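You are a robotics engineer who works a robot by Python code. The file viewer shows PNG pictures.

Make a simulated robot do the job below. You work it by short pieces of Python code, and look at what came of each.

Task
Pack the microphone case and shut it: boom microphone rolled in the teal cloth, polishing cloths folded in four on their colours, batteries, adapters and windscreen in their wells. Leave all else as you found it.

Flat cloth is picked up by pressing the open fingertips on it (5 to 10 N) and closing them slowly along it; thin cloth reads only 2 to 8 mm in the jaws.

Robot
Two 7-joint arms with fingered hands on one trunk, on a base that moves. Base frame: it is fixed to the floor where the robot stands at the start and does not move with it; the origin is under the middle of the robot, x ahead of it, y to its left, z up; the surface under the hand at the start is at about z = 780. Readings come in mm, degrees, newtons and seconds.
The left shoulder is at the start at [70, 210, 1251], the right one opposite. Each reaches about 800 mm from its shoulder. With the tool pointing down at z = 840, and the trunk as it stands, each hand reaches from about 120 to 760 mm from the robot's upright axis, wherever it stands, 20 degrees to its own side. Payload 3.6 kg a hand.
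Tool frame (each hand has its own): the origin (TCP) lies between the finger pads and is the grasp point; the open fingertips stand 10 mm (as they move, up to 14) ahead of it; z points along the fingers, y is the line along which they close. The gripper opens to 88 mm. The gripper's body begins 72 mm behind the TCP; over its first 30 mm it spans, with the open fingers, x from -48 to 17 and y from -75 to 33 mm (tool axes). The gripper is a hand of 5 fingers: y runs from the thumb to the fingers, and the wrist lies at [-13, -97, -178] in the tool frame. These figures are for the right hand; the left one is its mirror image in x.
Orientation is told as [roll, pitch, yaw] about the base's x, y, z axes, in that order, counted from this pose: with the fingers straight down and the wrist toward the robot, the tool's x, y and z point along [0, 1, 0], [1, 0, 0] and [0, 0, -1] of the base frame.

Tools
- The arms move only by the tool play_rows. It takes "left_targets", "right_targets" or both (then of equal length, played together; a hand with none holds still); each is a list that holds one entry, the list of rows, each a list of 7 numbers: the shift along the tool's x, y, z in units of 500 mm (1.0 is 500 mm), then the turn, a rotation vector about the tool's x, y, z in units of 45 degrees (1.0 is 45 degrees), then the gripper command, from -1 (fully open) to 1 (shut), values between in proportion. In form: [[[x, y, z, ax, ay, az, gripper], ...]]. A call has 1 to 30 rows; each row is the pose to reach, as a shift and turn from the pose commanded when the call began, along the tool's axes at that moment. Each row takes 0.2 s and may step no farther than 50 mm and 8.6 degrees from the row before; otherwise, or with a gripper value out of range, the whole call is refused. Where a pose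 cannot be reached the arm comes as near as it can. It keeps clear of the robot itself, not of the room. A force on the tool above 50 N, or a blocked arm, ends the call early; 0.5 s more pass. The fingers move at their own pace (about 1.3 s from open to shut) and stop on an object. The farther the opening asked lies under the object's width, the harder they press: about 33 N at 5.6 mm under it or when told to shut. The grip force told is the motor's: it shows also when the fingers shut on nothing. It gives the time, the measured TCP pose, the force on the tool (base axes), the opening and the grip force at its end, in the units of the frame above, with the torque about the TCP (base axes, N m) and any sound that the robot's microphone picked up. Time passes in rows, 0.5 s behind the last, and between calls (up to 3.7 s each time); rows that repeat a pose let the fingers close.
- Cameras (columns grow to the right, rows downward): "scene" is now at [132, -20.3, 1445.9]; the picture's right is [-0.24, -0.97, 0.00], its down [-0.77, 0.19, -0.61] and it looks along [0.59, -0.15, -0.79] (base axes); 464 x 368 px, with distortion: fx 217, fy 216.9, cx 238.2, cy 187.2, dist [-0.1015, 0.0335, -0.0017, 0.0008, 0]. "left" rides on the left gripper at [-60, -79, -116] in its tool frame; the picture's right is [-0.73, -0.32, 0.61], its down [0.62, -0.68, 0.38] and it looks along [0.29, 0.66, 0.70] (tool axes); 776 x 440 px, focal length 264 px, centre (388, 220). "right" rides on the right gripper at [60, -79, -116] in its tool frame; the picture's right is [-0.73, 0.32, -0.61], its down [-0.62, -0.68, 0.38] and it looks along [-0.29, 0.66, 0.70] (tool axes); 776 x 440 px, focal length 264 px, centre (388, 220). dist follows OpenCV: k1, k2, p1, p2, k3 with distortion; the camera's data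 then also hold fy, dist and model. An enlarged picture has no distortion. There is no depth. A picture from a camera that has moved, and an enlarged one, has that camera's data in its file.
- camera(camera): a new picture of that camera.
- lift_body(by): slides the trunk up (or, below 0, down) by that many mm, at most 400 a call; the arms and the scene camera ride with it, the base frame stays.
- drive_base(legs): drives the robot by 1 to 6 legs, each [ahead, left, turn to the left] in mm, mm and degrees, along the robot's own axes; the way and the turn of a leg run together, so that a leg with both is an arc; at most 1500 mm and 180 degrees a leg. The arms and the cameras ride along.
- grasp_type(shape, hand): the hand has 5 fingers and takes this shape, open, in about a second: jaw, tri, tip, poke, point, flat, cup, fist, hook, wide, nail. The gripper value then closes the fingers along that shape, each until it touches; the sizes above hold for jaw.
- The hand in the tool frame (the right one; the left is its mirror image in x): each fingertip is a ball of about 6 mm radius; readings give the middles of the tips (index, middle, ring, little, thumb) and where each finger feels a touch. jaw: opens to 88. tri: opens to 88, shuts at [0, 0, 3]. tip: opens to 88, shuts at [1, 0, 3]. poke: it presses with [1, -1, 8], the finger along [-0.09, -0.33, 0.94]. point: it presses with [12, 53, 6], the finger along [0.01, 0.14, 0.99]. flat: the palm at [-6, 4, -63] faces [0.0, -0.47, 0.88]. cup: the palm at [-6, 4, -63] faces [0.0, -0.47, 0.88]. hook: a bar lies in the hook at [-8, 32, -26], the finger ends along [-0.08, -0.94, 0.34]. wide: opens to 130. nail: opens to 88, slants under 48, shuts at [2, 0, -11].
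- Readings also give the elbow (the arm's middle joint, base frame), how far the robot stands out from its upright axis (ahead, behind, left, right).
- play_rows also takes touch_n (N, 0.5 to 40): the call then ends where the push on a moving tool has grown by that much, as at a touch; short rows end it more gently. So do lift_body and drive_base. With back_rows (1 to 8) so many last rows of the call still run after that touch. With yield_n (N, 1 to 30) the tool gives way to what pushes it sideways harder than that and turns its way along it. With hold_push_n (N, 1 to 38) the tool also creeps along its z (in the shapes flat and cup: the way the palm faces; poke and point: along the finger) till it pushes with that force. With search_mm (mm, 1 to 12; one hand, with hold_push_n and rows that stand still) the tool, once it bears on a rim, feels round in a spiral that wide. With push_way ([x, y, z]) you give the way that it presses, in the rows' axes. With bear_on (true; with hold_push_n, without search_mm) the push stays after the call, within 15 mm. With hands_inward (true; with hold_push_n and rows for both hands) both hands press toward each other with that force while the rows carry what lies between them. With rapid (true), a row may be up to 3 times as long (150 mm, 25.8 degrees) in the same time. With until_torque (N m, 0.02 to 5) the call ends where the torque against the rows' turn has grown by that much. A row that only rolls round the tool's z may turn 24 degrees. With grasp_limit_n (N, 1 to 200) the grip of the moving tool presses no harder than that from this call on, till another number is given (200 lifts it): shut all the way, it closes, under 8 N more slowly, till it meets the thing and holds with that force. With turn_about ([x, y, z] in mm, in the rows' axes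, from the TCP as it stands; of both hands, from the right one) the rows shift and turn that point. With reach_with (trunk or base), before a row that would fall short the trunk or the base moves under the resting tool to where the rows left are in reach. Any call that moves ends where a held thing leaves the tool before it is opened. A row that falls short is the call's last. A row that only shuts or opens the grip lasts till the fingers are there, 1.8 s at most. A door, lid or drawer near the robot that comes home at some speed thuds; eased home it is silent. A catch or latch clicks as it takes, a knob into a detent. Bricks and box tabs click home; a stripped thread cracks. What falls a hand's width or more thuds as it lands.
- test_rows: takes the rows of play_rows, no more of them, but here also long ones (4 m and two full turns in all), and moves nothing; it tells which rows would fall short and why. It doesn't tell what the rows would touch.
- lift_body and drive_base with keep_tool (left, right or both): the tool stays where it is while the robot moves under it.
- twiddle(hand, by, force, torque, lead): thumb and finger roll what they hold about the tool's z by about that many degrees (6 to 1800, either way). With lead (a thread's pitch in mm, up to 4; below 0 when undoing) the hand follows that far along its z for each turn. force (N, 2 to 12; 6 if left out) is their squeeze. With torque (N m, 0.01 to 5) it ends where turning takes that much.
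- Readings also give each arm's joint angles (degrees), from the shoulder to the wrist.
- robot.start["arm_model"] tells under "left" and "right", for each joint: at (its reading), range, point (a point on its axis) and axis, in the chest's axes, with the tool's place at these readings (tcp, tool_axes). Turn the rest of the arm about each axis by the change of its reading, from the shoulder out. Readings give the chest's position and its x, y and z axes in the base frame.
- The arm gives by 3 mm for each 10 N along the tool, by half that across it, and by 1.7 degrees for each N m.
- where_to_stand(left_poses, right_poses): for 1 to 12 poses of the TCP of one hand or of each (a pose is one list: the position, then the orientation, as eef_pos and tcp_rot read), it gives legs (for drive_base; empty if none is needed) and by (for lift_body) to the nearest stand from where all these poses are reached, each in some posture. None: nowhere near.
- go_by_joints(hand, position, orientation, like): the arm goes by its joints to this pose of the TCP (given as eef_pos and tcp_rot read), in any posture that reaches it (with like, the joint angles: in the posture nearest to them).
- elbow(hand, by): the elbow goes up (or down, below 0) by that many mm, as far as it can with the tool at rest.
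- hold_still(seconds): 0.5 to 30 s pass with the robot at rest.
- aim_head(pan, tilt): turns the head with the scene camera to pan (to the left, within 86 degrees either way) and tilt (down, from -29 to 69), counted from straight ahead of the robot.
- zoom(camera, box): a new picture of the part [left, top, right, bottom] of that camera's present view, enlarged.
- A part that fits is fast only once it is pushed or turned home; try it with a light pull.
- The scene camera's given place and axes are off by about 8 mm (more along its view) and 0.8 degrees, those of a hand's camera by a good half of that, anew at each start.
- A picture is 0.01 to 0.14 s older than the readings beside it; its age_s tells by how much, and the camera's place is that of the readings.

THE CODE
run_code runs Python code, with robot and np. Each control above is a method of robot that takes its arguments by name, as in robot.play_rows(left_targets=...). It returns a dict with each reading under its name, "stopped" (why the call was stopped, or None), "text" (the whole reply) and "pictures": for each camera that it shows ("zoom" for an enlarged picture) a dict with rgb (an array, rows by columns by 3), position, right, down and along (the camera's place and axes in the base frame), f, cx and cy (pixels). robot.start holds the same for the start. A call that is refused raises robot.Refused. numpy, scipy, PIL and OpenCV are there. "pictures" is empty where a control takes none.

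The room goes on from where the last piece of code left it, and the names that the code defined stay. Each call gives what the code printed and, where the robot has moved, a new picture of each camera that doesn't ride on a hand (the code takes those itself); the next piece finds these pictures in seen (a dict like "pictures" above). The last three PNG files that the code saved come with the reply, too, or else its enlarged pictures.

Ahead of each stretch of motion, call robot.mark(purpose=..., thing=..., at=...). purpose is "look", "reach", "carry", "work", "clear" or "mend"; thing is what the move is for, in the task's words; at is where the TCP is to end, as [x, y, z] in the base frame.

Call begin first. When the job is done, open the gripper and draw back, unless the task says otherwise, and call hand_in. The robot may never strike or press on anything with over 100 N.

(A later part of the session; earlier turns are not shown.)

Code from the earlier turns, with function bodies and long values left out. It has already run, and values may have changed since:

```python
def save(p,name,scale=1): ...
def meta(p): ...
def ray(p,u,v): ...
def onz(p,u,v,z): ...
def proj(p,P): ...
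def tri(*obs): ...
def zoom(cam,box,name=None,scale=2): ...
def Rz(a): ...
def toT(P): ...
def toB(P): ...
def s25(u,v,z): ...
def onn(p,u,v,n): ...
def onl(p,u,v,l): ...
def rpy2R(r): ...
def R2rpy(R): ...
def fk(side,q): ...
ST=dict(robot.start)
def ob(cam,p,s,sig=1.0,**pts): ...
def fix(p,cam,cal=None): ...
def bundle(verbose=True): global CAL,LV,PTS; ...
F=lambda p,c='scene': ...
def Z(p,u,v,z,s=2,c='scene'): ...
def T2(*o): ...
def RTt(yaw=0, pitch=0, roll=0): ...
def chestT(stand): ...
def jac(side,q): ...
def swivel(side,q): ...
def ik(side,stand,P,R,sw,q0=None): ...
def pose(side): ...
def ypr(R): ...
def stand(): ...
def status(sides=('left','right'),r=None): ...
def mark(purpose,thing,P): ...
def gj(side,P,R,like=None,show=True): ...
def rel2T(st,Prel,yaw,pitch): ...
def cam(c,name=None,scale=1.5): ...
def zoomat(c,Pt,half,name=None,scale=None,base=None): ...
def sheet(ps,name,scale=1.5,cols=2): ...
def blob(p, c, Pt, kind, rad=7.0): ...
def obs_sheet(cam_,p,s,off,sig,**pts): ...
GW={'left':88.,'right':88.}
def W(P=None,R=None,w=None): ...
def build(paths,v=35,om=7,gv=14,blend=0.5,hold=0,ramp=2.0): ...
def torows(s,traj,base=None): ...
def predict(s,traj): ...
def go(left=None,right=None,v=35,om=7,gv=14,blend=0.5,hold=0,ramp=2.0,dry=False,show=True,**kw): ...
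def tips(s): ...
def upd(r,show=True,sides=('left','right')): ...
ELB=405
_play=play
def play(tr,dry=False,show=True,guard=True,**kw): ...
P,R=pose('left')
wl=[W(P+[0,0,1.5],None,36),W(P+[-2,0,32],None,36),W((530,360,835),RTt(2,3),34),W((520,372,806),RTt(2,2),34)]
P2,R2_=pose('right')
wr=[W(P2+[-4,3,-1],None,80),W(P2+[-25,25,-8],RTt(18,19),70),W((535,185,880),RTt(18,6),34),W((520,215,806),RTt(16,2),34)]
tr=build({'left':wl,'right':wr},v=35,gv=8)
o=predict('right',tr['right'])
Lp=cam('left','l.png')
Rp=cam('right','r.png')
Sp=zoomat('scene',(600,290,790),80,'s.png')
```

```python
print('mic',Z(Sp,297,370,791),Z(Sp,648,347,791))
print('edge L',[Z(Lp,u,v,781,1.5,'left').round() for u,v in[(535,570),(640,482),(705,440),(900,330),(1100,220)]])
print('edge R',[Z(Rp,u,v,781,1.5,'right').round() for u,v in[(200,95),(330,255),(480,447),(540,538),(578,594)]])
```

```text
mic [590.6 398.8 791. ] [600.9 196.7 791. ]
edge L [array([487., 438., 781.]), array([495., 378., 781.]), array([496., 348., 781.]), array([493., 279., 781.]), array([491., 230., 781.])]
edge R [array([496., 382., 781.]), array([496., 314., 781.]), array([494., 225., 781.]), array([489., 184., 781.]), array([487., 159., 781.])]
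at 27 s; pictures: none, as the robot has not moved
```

```python
mark('work','teal cloth',(537,372,790))
go(left=[W((522.5,372,793),RTt(2,-0.5),30)],right=[W((519,215,793),RTt(14,0.5),30)],v=8,show=False)
def pinch(sides,w0,shift=0.5,push=7,nwait=4,nclose=8,hold=2,show=True,**kw):
    tr={}
    for s in sides:
        P,R=pose(s); sh=shift[s] if isinstance(shift,dict) else shift; w_=w0[s] if isinstance(w0,dict) else w0
        d=R[:,1].copy();d[2]=0;d/=np.linalg.norm(d)
        tr[s]=[(P,R,w_)]*nwait+[(P+d*sh*w_*k/nclose,R,w_*(1-k/nclose)) for k in range(1,nclose+1)]
        tr[s]+=[tr[s][-1]]*hold
    return play(tr,show=show,hold_push_n=push,**kw)
r=pinch(('left','right'),30,0.45,grasp_limit_n=200)
print(tips('left').round(1));print(tips('right').round(1))
Lp=cam('left','l.png');Rp=cam('right','r.png');Sp=zoomat('scene',(600,290,790),80,'s.png')
```

```text
STOPPED: stopped in row 7 (left hand): the held thing left the tool; the commanded pose is now the measured one
 t=29.9 L P [525.1 370.3 787.8] ypr [ 2.  -0.3  0.1] w 9.1 gf 28.2 F [0.7 0.  0. ] elb [ 144.  361. 1032.] sw 40 q [-23, 24, -4, 108, 20, -46, 1]
 t=29.9 R P [522.  215.4 787.5] ypr [14.2  0.3 -0.1] w 8.1 gf 29.2 F [-0.6  1.1  2.4] elb [ 370. -107.  997.] sw 4 q [4, -2, -66, 86, -32, -74, 69]
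[[527.7 364.3 788. ]
 [529.2 379.7 787.6]
 [532.4 393.7 787.6]
 [533.  406.8 798. ]
 [537.4 370.5 796.4]]
[[526.1 222.4 786.7]
 [529.  206.6 787.8]
 [535.1 195.1 787.4]
 [539.7 183.  797.4]
 [530.2 217.5 793.5]]
at 31 s; pictures: scene, l.png, r.png, s.png
```

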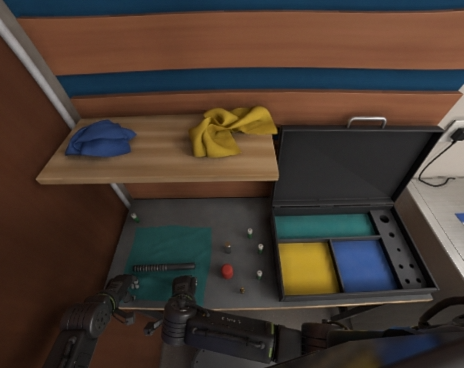

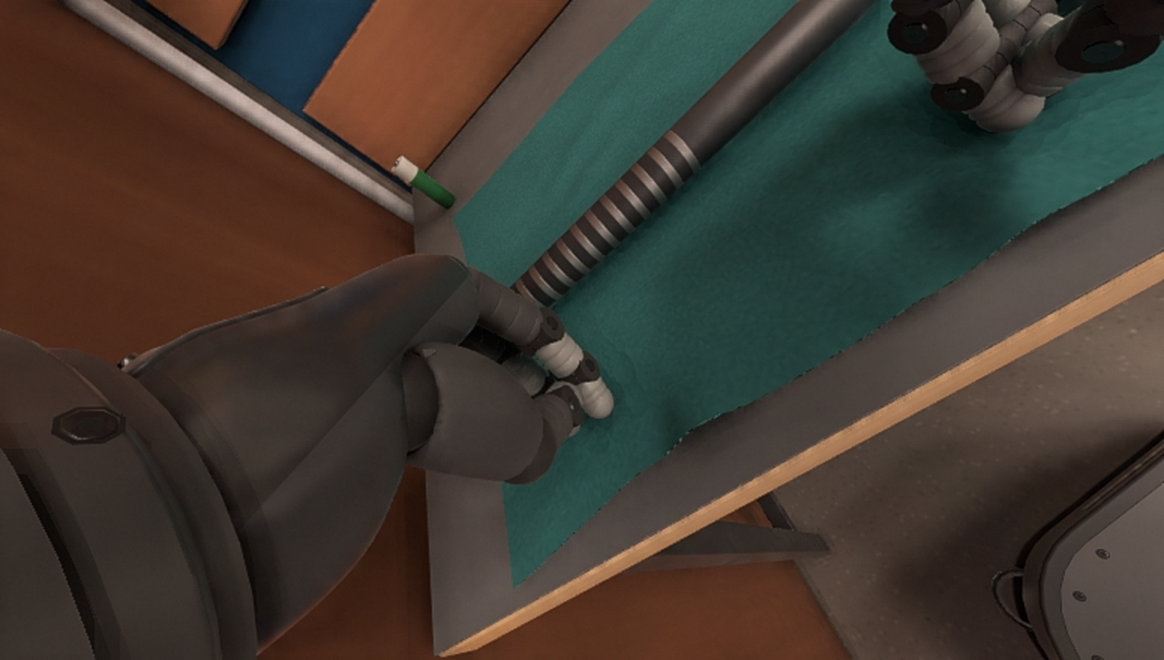

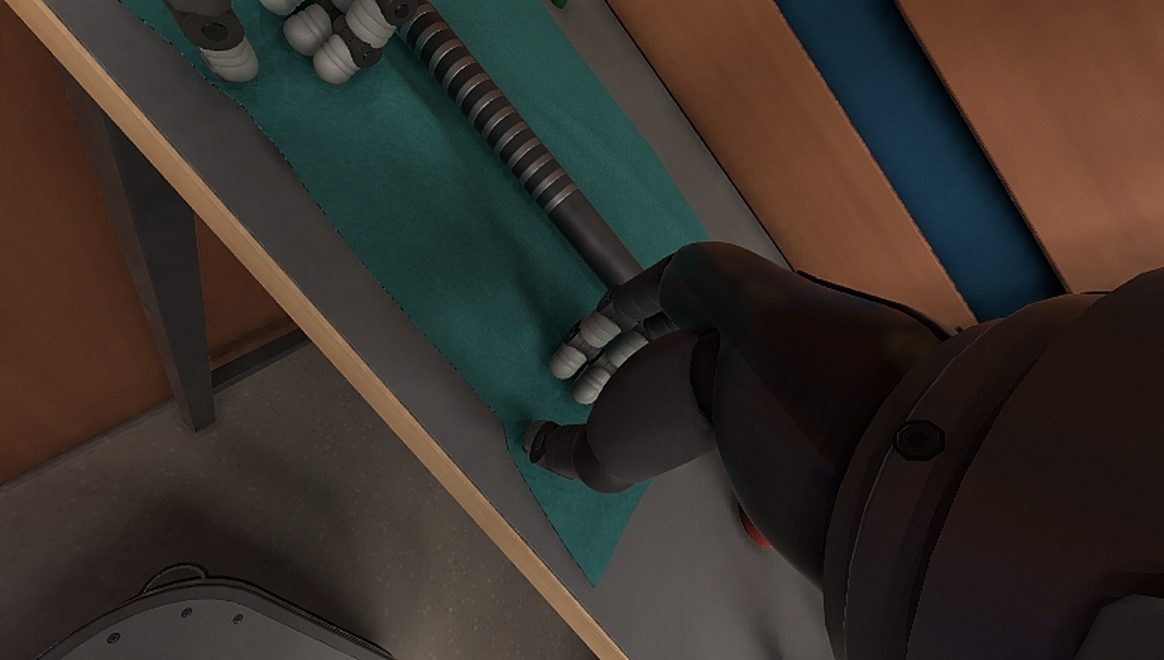

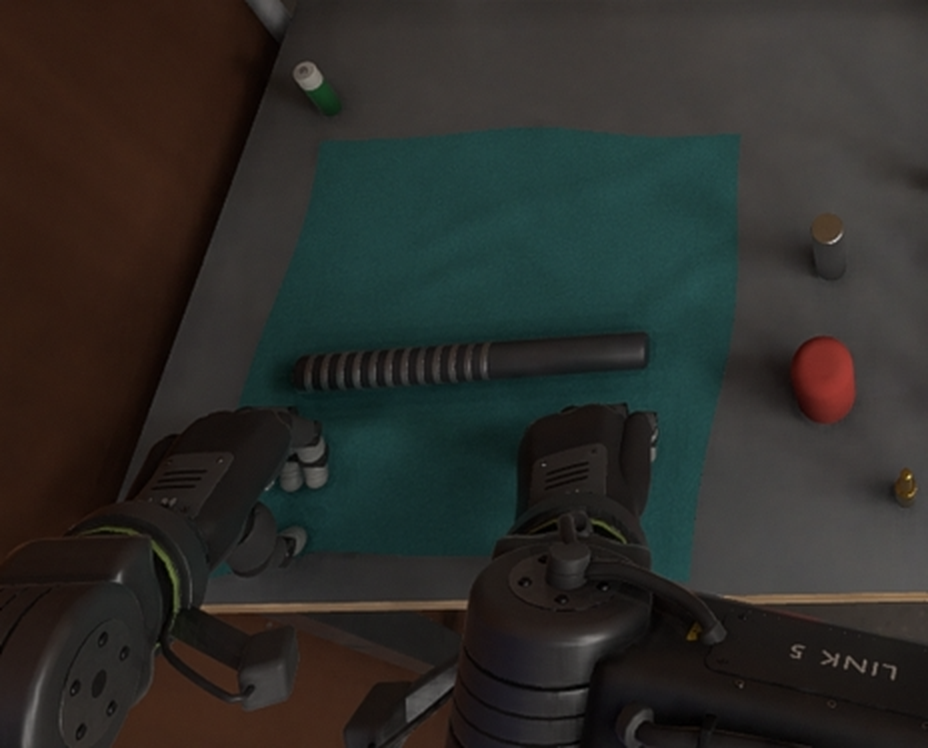

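```python
print(r['text'][:1500])
c=robot.camera(camera='left');print(c.keys());print(c['text'])
zoom('left',[300,190,520,340],'a.png',1.5);zoom('right',[110,0,330,120],'b.png',1.5);zoom('left',[560,0,776,140],'c.png',1.5)
```

```text
time_s: 29.9
left_eef_pos: [616.1, 182.4, 787.8]
left_tcp_rot: [0.1, 0.3, -16.7]
left_wrist_force: [0.7, -0.2, 0.0]
left_torque: [-0.03, 0.03, 0.0]
left_gripper_width: 9.1
left_finger_force: 28.2
left_shape: jaw
left_fingertips: [[-6.1, 2.4, -0.2], [9.3, 4.4, 0.2], [23.1, 8.1, 0.2], [36.2, 9.1, -10.2], [-0.2, 12.3, -8.7]]
left_joint angles: [-22.7, 24.2, -4.5, 108.5, 19.9, -46.0, 0.7]
left_elbow: [252.2, 296.1, 1031.5]
right_eef_pos: [563.5, 36.7, 787.5]
right_tcp_rot: [-0.1, -0.3, -4.5]
right_wrist_force: [-0.2, 1.2, 2.4]
right_torque: [0.01, 0.0, 0.02]
right_gripper_width: 8.1
right_finger_force: 29.2
right_shape: jaw
right_fingertips: [[5.8, 5.7, 0.8], [-10.3, 4.6, -0.3], [-22.9, 7.7, 0.2], [-35.8, 9.3, -9.8], [0.0, 8.5, -6.0]]
right_joint angles: [4.2, -2.0, -65.5, 86.2, -31.5, -74.5, 69.2]
right_elbow: [316.0, -220.3, 997.3]
left joints allow a turn about the tool's z of: [250.0, -40.0]
right joints allow a turn about the tool's z of: [10.0, -180.0]
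trunk travel left (down, up): [-836.0, 104.0]
robot x, y, heading: [229.7, -36.1, -5.7]
stands out: [408.0, 267.0, 401.0, 270.0]
chest position: [230.4, -35.7, 1300.8]
chest axes: [[0.9951, -0.0993, -0.0011], [0.0993, 0.9951, -0.0009], [0.0012, 0.0008, 1.0]]
head pan, tilt: [-14.1, 52.2]
stopped in row 7 (left hand): the held thing left the tool; the commanded pose is now the measured one
dict_keys(['stopped', 'text', 'taken', 'pictures'])
taken
at 31 s; pictures: a.png, b.png, c.png
```

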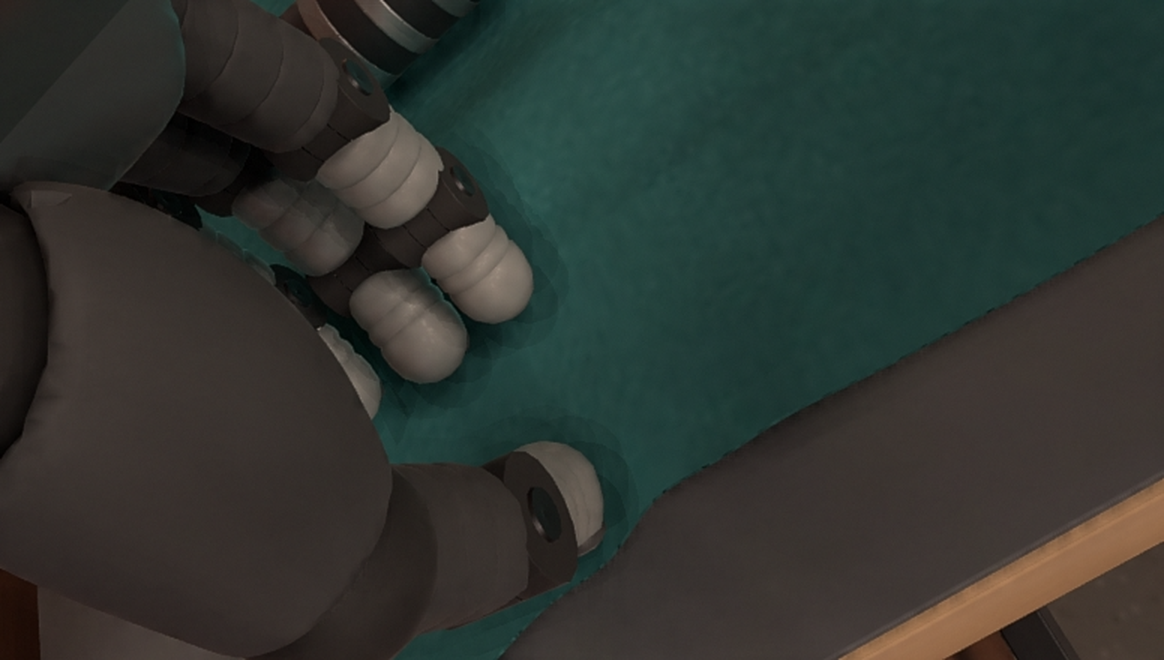

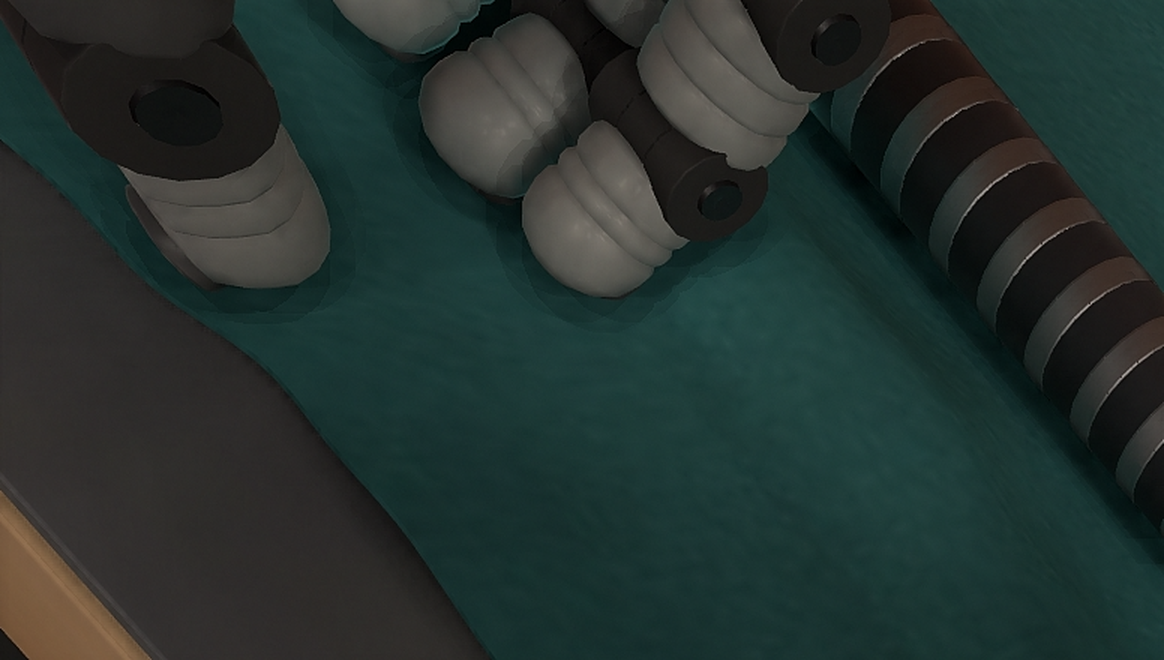

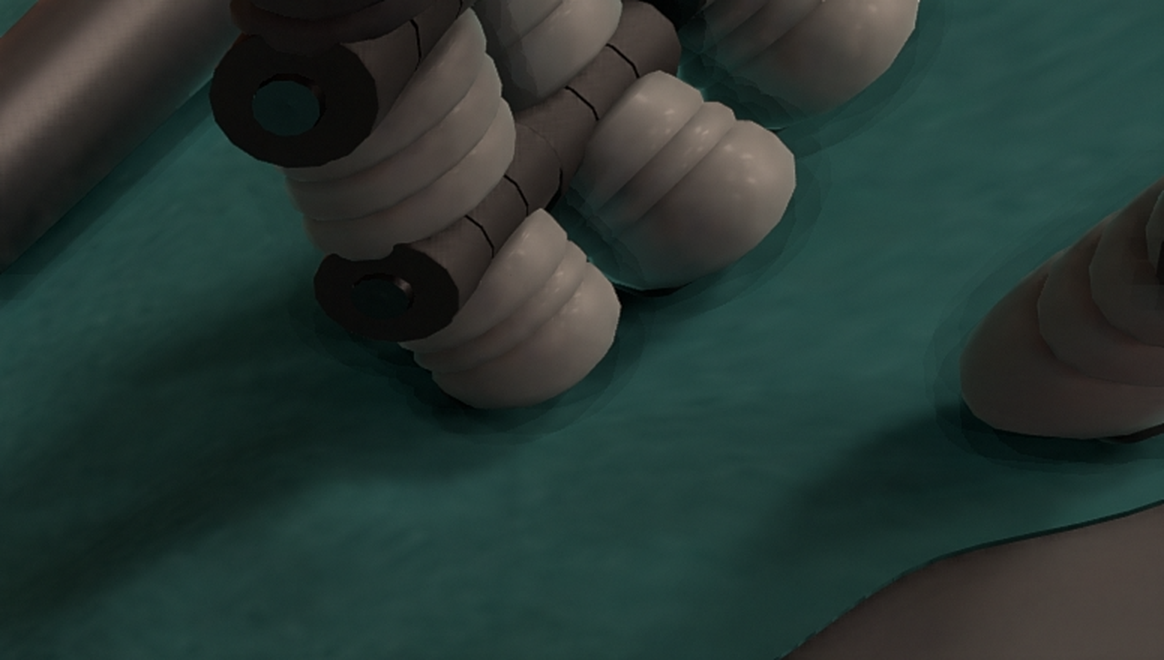

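```python
tr={}
for s in('left','right'):
    P,R=pose(s);d=R[:,1].copy();d[2]=0
    tr[s]=[(P,R,19)]*3+[(P+d*8*k/6,R,0) for k in range(1,7)]+[(P+d*8,R,0)]*4
r=play(tr,hold_push_n=5,grasp_limit_n=7)
print(ST['left_fingertips'],ST['right_fingertips'])
zoom('left',[300,190,520,340],'a.png',1.5);zoom('right',[110,0,330,120],'b.png',1.5);zoom('left',[560,0,776,140],'c.png',1.5)
```

```text
extra {'left_mean force': [-0.71, 1.26, 3.24], 'right_mean force': [-1.12, -0.71, 4.09]}
 t=33.7 L P [532.3 372.7 790.7] ypr [ 2.  -0.   0.2] w 0.1 gf 7.0 F [-0.5  2.3  4.8] elb [ 149.  359. 1027.] sw 39 q [-21, 24, -5, 108, 20, -46, 1]
 t=33.7 R P [529.  217.5 789. ] ypr [14.2  0.3 -0.2] w 0.0 gf 7.1 F [ 0.1 -1.5  5.7] elb [ 371. -102.  998.] sw 5 q [5, -2, -65, 85, -31, -74, 69]
[[-5.4, 6.2, 2.8], [9.0, -1.2, 3.3], [23.9, -1.0, 0.0], [36.2, 0.0, -10.9], [0.1, 0.4, 3.2]] [[5.1, 6.9, 2.4], [-9.1, -0.1, 2.1], [-22.4, -0.1, 0.2], [-35.8, 2.1, -10.7], [0.9, 0.0, 1.6]]
at 34 s; pictures: scene, a.png, b.png, c.png
```

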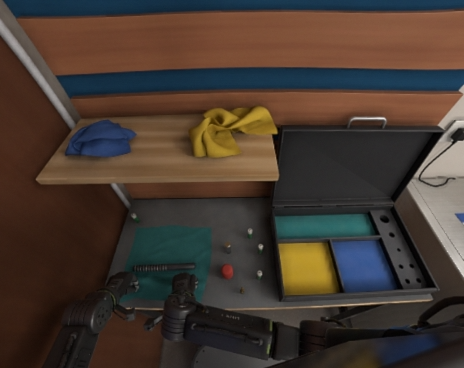

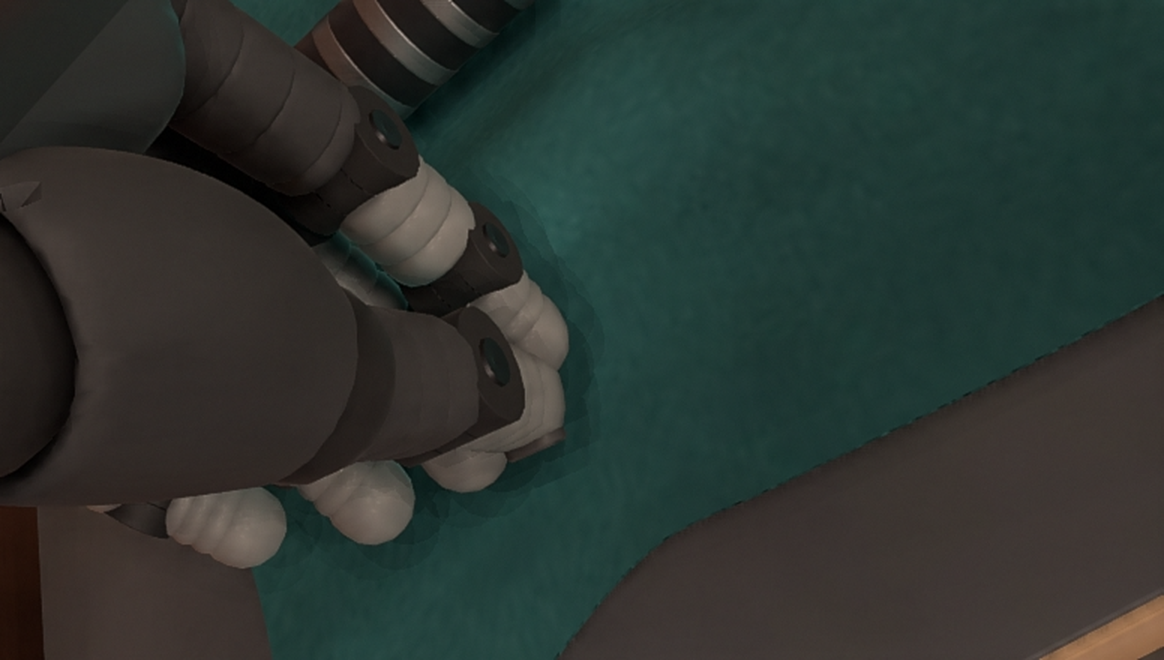

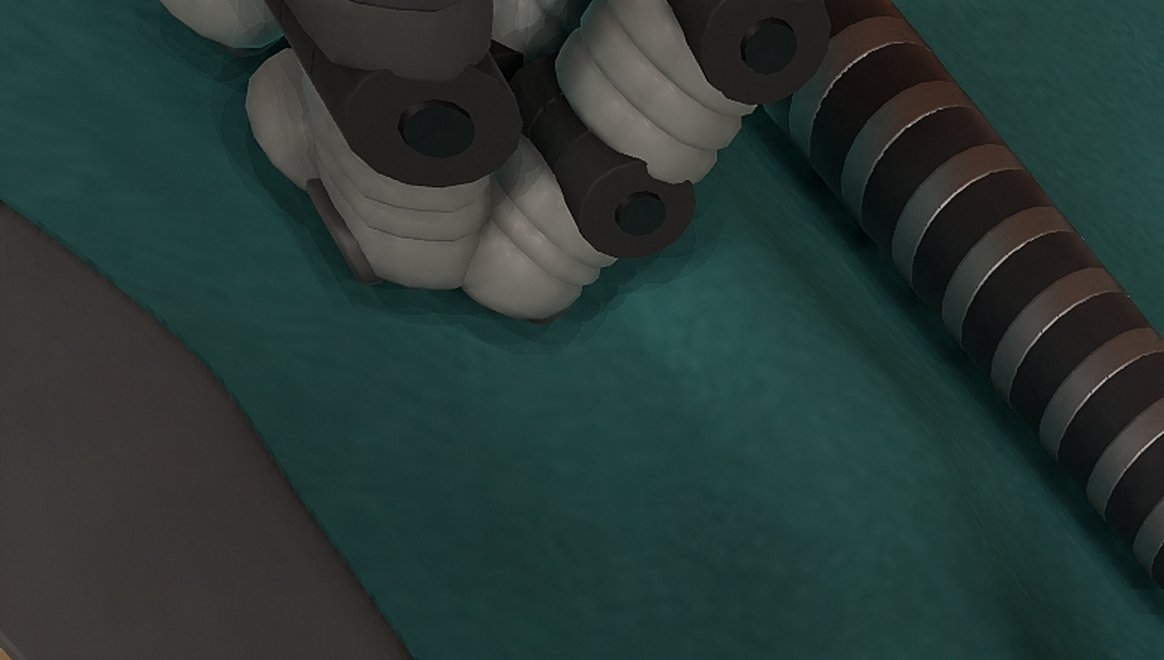

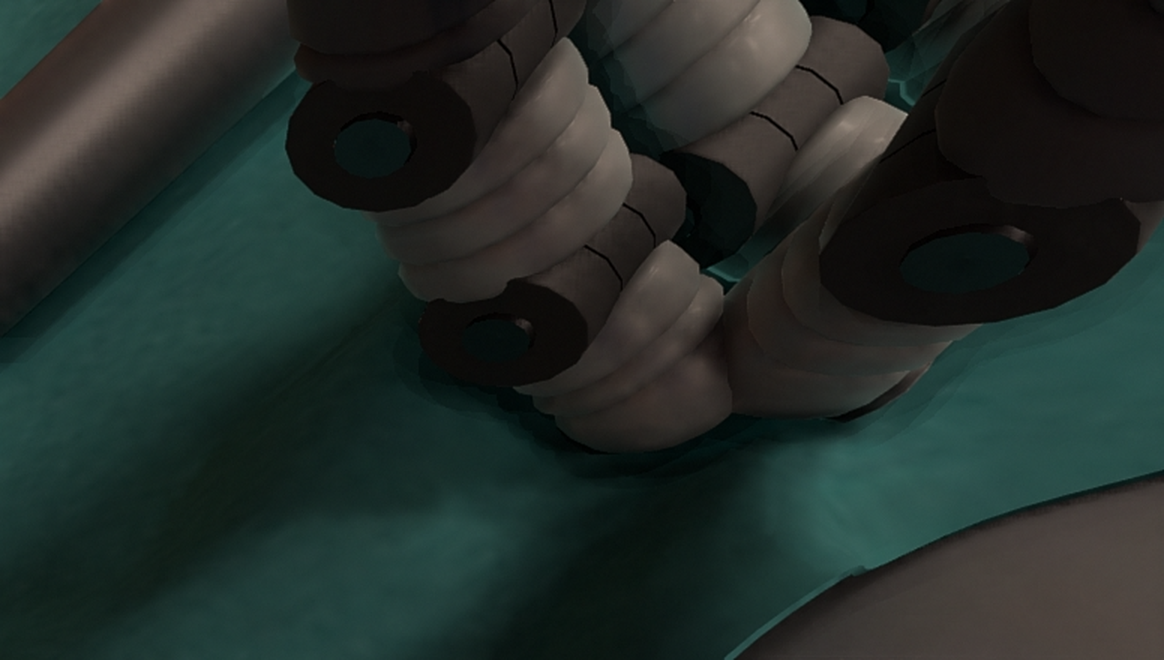

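```python
Lp=cam('left','l.png');Rp=cam('right','r.png');Sp=zoomat('scene',(600,290,790),80,'s.png')
print(tips('left').round(1));print(tips('right').round(1))
```

```text
[[538.7 367.6 787.9]
 [530.8 381.7 787.4]
 [530.5 396.6 790.8]
 [531.  408.9 801.7]
 [532.7 372.9 787.5]]
[[534.4 224.1 786.6]
 [531.1 208.6 786.9]
 [534.4 195.7 788.9]
 [539.8 183.3 799.8]
 [528.8 218.4 787.4]]
at 34 s; pictures: l.png, r.png, s.png
```

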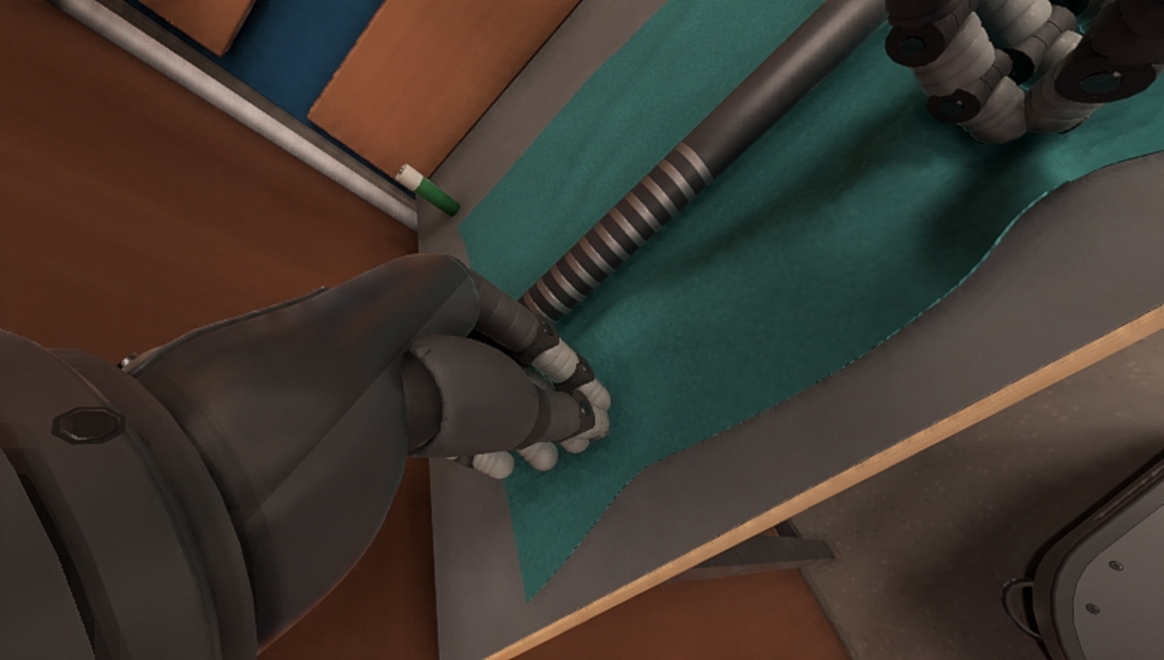

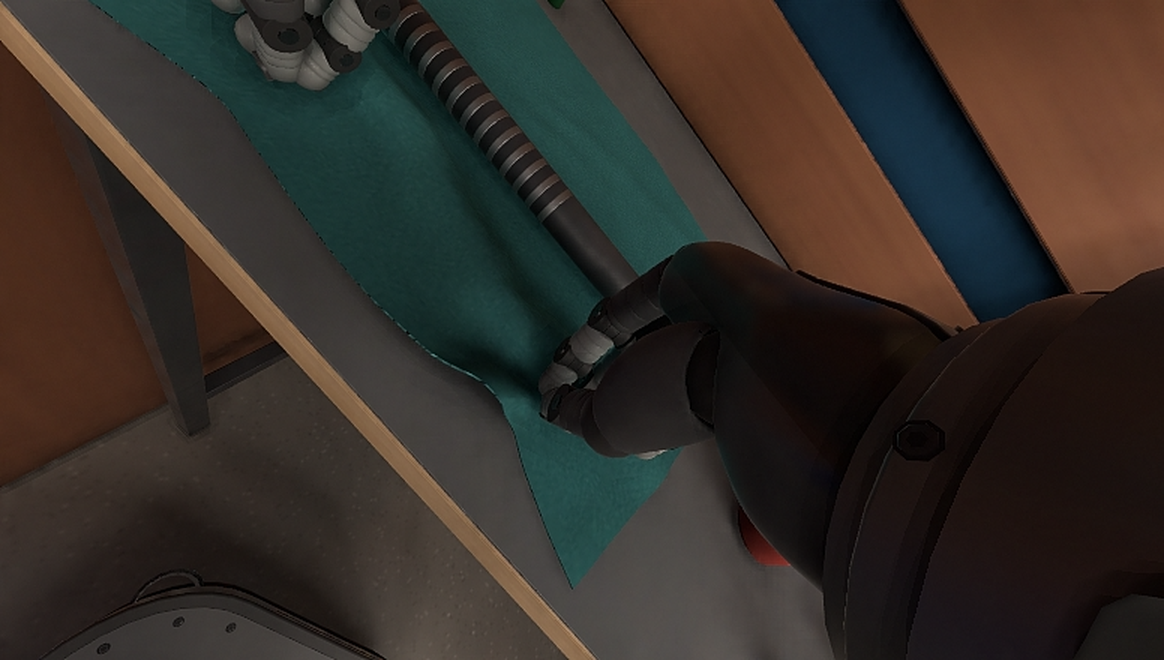

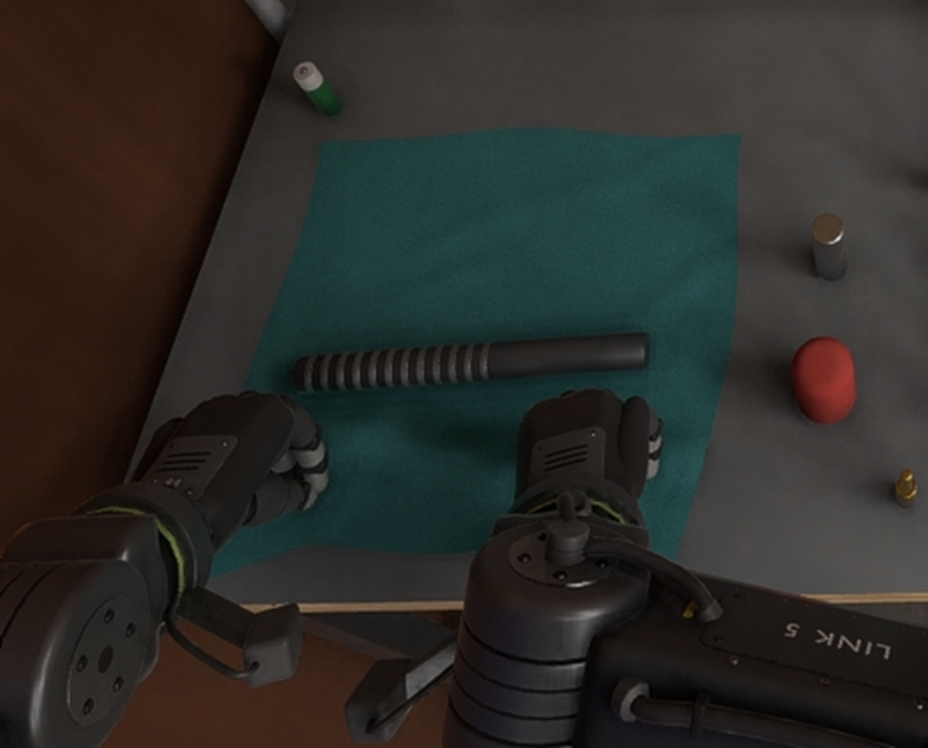

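```python
mark('mend','teal cloth',(536,378,797))
PL,_=pose('left');PR,_=pose('right')
r=go(left=[W(PL+[0,0,10],None,0),W((536,378,801),RTt(2,0),54)],right=[W(PR+[0,0,11],None,0),W((535,214,801),RTt(10,0.5),54)],v=10,gv=16,hold=1)
Lp=cam('left','l.png');Rp=cam('right','r.png');Sp=zoomat('scene',(600,290,790),80,'s.png')
print(tips('left').round(1));print(tips('right').round(1))
```

```text
t=35.9 L P [536.5 379.4 797.9] ypr [ 2.  -0.2  0.1] w 55.9 gf 0.0 F [ 0.7 -0.1 -0.2] elb [ 153.  368. 1028.] sw 40 q [-21, 25, -4, 109, 21, -48, 1]
 t=35.9 R P [537.  212.7 799.8] ypr [10.1  0.2  0.1] w 54.3 gf 0.1 F [-0.   0.7 -0.3] elb [ 387. -103. 1001.] sw 8 q [7, -2, -66, 87, -29, -79, 73]
[[568.8 375.5 794.6]
 [569.5 389.2 793.7]
 [568.  404.3 797.3]
 [570.1 416.  807.5]
 [503.8 378.2 794.6]]
[[568.5 223.7 795.7]
 [570.9 208.9 797.3]
 [573.8 195.6 800. ]
 [576.7 183.2 811.1]
 [503.4 206.8 797.5]]
at 36 s; pictures: scene, l.png, r.png, s.png
```

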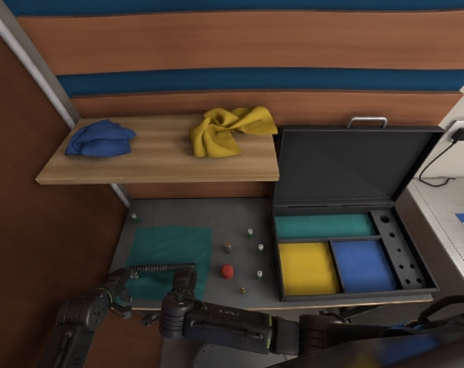

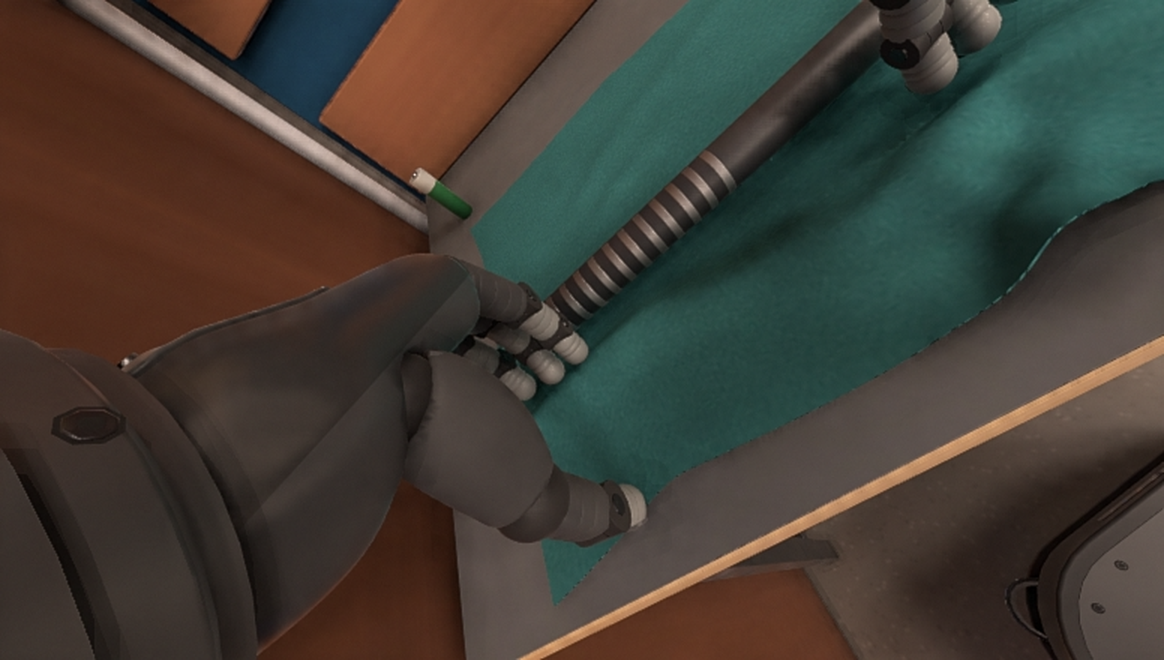

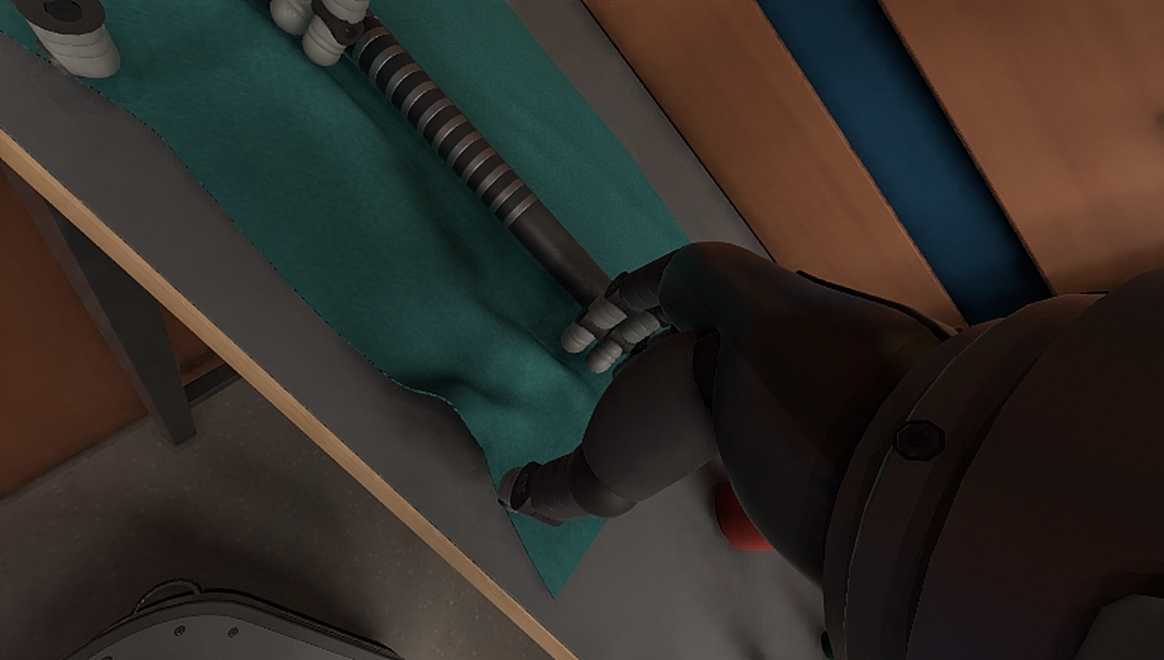

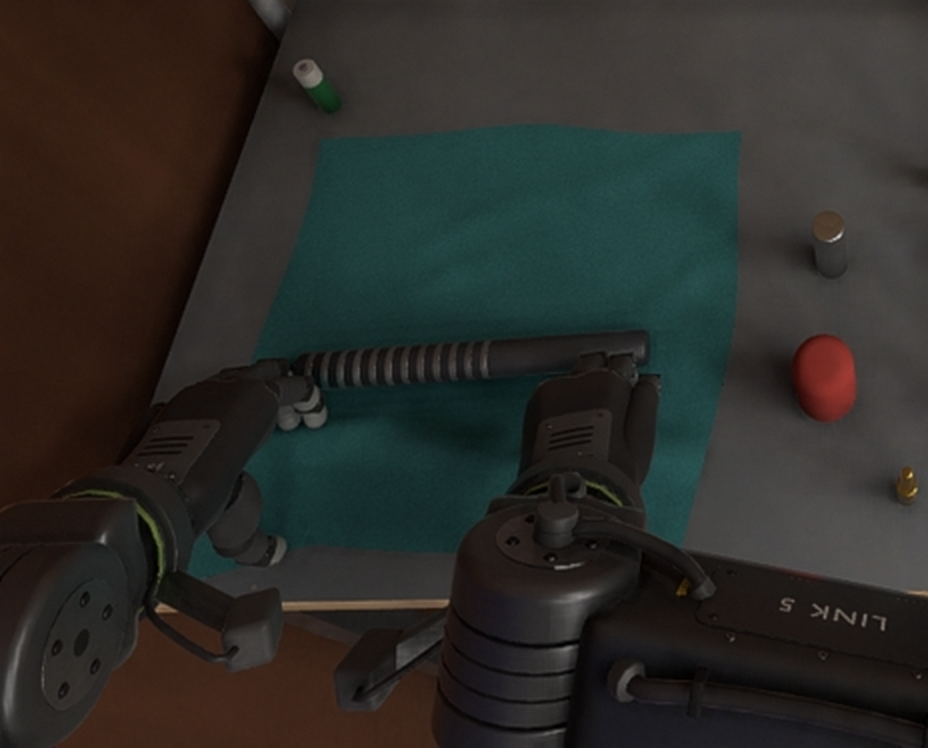

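```python
print('edge L',[Z(Lp,u,v,781,1.5,'left').round() for u,v in[(556,603),(610,548),(655,495),(690,468),(780,425)]])
print('edge R',[Z(Rp,u,v,781,1.5,'right').round() for u,v in[(100,95),(160,140),(400,385),(490,465),(510,520),(553,597)]])
print('mic',Z(Sp,297,372,791),Z(Sp,648,346,791))
mark('work','teal cloth',(545,380,789))
go(left=[W((540,382,793),RTt(3,0),52)],right=[W((541,211,792.5),RTt(10,1),52)],v=8,show=False)
def pinch(sides,shift=0.,push=7,lim=7.5,nwait=4,nclose=10,hold=3,show=True):
    tr={}
    for s in sides:
        P,R=pose(s); sh=shift[s] if isinstance(shift,dict) else shift; w_=GW[s]
        d=R[:,1].copy();d[2]=0;d/=np.linalg.norm(d)
        tr[s]=[(P,R,w_)]*nwait+[(P+d*sh*k/nclose,R,0) for k in range(1,nclose+1)]
        tr[s]+=[tr[s][-1]]*hold
    return play(tr,show=show,hold_push_n=push,grasp_limit_n=lim)
r=pinch(('left','right'),shift=6)
print(ST['left_fingertips'],ST['right_fingertips'])
Lp=cam('left','l.png');Rp=cam('right','r.png');Sp=zoomat('scene',(600,290,790),80,'s.png')
```

```text
edge L [array([487., 428., 781.]), array([494., 398., 781.]), array([502., 375., 781.]), array([504., 359., 781.]), array([501., 327., 781.])]
edge R [array([502., 382., 781.]), array([505., 365., 781.]), array([503., 263., 781.]), array([506., 220., 781.]), array([497., 202., 781.]), array([488., 172., 781.])]
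mic [589.4 398.3 791. ] [601.4 196.7 791. ]
  extra {'left_mean force': [-3.14, 1.0, 5.2], 'right_mean force': [-2.15, 0.45, 6.76]}
 t=40.9 L P [544.3 378.5 787.8] ypr [ 2.9  0.2 -0.1] w 5.8 gf 7.8 F [-2.4  0.1  4.8] elb [ 160.  366. 1026.] sw 38 q [-19, 24, -5, 105, 21, -47, 1]
 t=40.9 R P [542.6 213.3 788.8] ypr [ 9.8  1.  -0.1] w 2.0 gf 7.9 F [-2.7 -1.4  9.9] elb [ 390. -101. 1000.] sw 9 q [8, -2, -66, 84, -30, -76, 74]
   touch right [None, None, None, None, [2.3, -18.1, 10.4]]
[[-4.1, -1.2, 1.2], [8.2, -0.7, 1.8], [22.6, -1.4, 1.6], [36.1, 0.1, -9.8], [-1.5, -13.9, 0.9]] [[4.5, -3.0, 2.2], [-9.9, 1.9, 2.2], [-24.0, -0.8, -0.4], [-35.7, 0.7, -10.1], [0.1, -15.4, 2.4]]
at 42 s; pictures: scene, l.png, r.png, s.png
```

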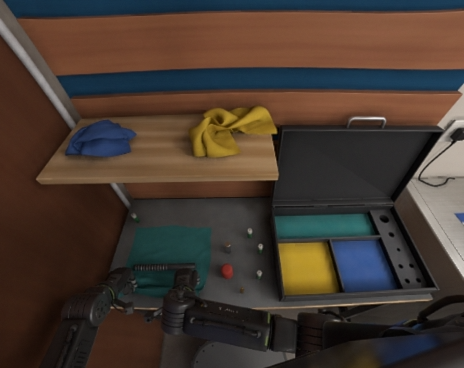

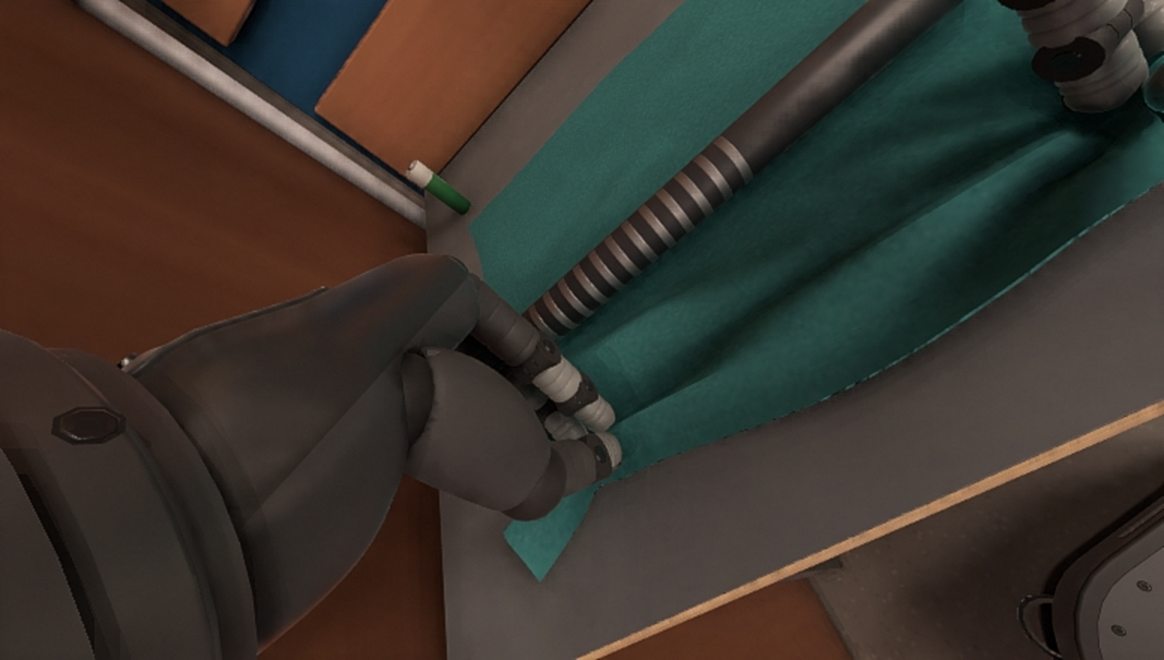

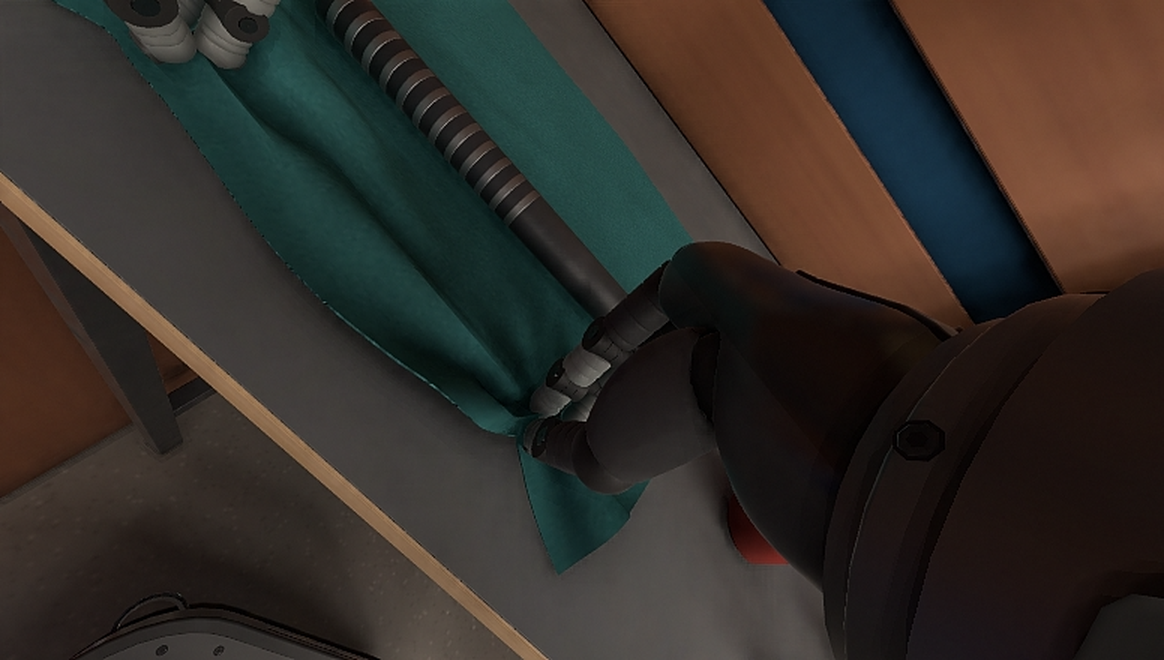

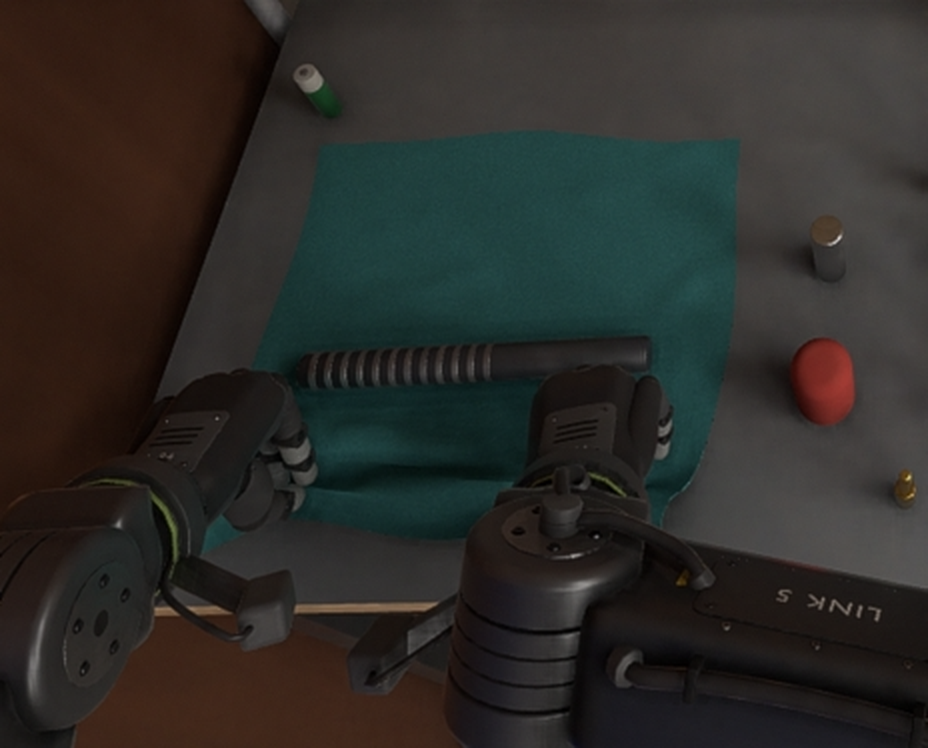

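```python
mark('work','teal cloth',(553,378,814))
PL,RL=pose('left');PR,RR=pose('right')
tr={'left':[(PL,RL,0)]*2,'right':[(PR,RR,0)]*2}
tr2=build({'left':[W(PL+[1,0,8]),W(PL+[10,0,26])],'right':[W(PR+[1,0,8]),W(PR+[12,0,26])]},v=7,ramp=1)
for s in tr: tr[s]+=tr2[s]
r=play(tr,grasp_limit_n=16)
print(ST['left_fingertips'],ST['right_fingertips'])
Lp=cam('left','l.png');Rp=cam('right','r.png');Sp=zoomat('scene',(600,290,790),80,'s.png')
```

```text
t=43.9 L P [556.8 380.7 811.3] ypr [ 2.9  0.2 -0.1] w 0.1 gf 16.1 F [0.1 0.6 0. ] elb [ 170.  368. 1024.] sw 37 q [-17, 25, -4, 109, 21, -51, 2]
 t=43.9 R P [557.8 213.6 811.5] ypr [ 9.7  1.1 -0.2] w 0.0 gf 16.1 F [-0.5  0.8  0. ] elb [ 394. -101. 1002.] sw 10 q [9, -2, -65, 88, -28, -80, 70]
[[-5.0, -1.8, 2.5], [6.9, -2.7, 1.3], [22.6, -1.4, 1.6], [36.1, 0.1, -9.8], [0.0, -10.7, 2.3]] [[5.1, -2.9, 2.8], [-6.1, -0.8, 3.2], [-24.0, -0.8, -0.4], [-35.7, 0.7, -10.1], [-1.2, -10.8, 2.4]]
at 44 s; pictures: scene, l.png, r.png, s.png
```

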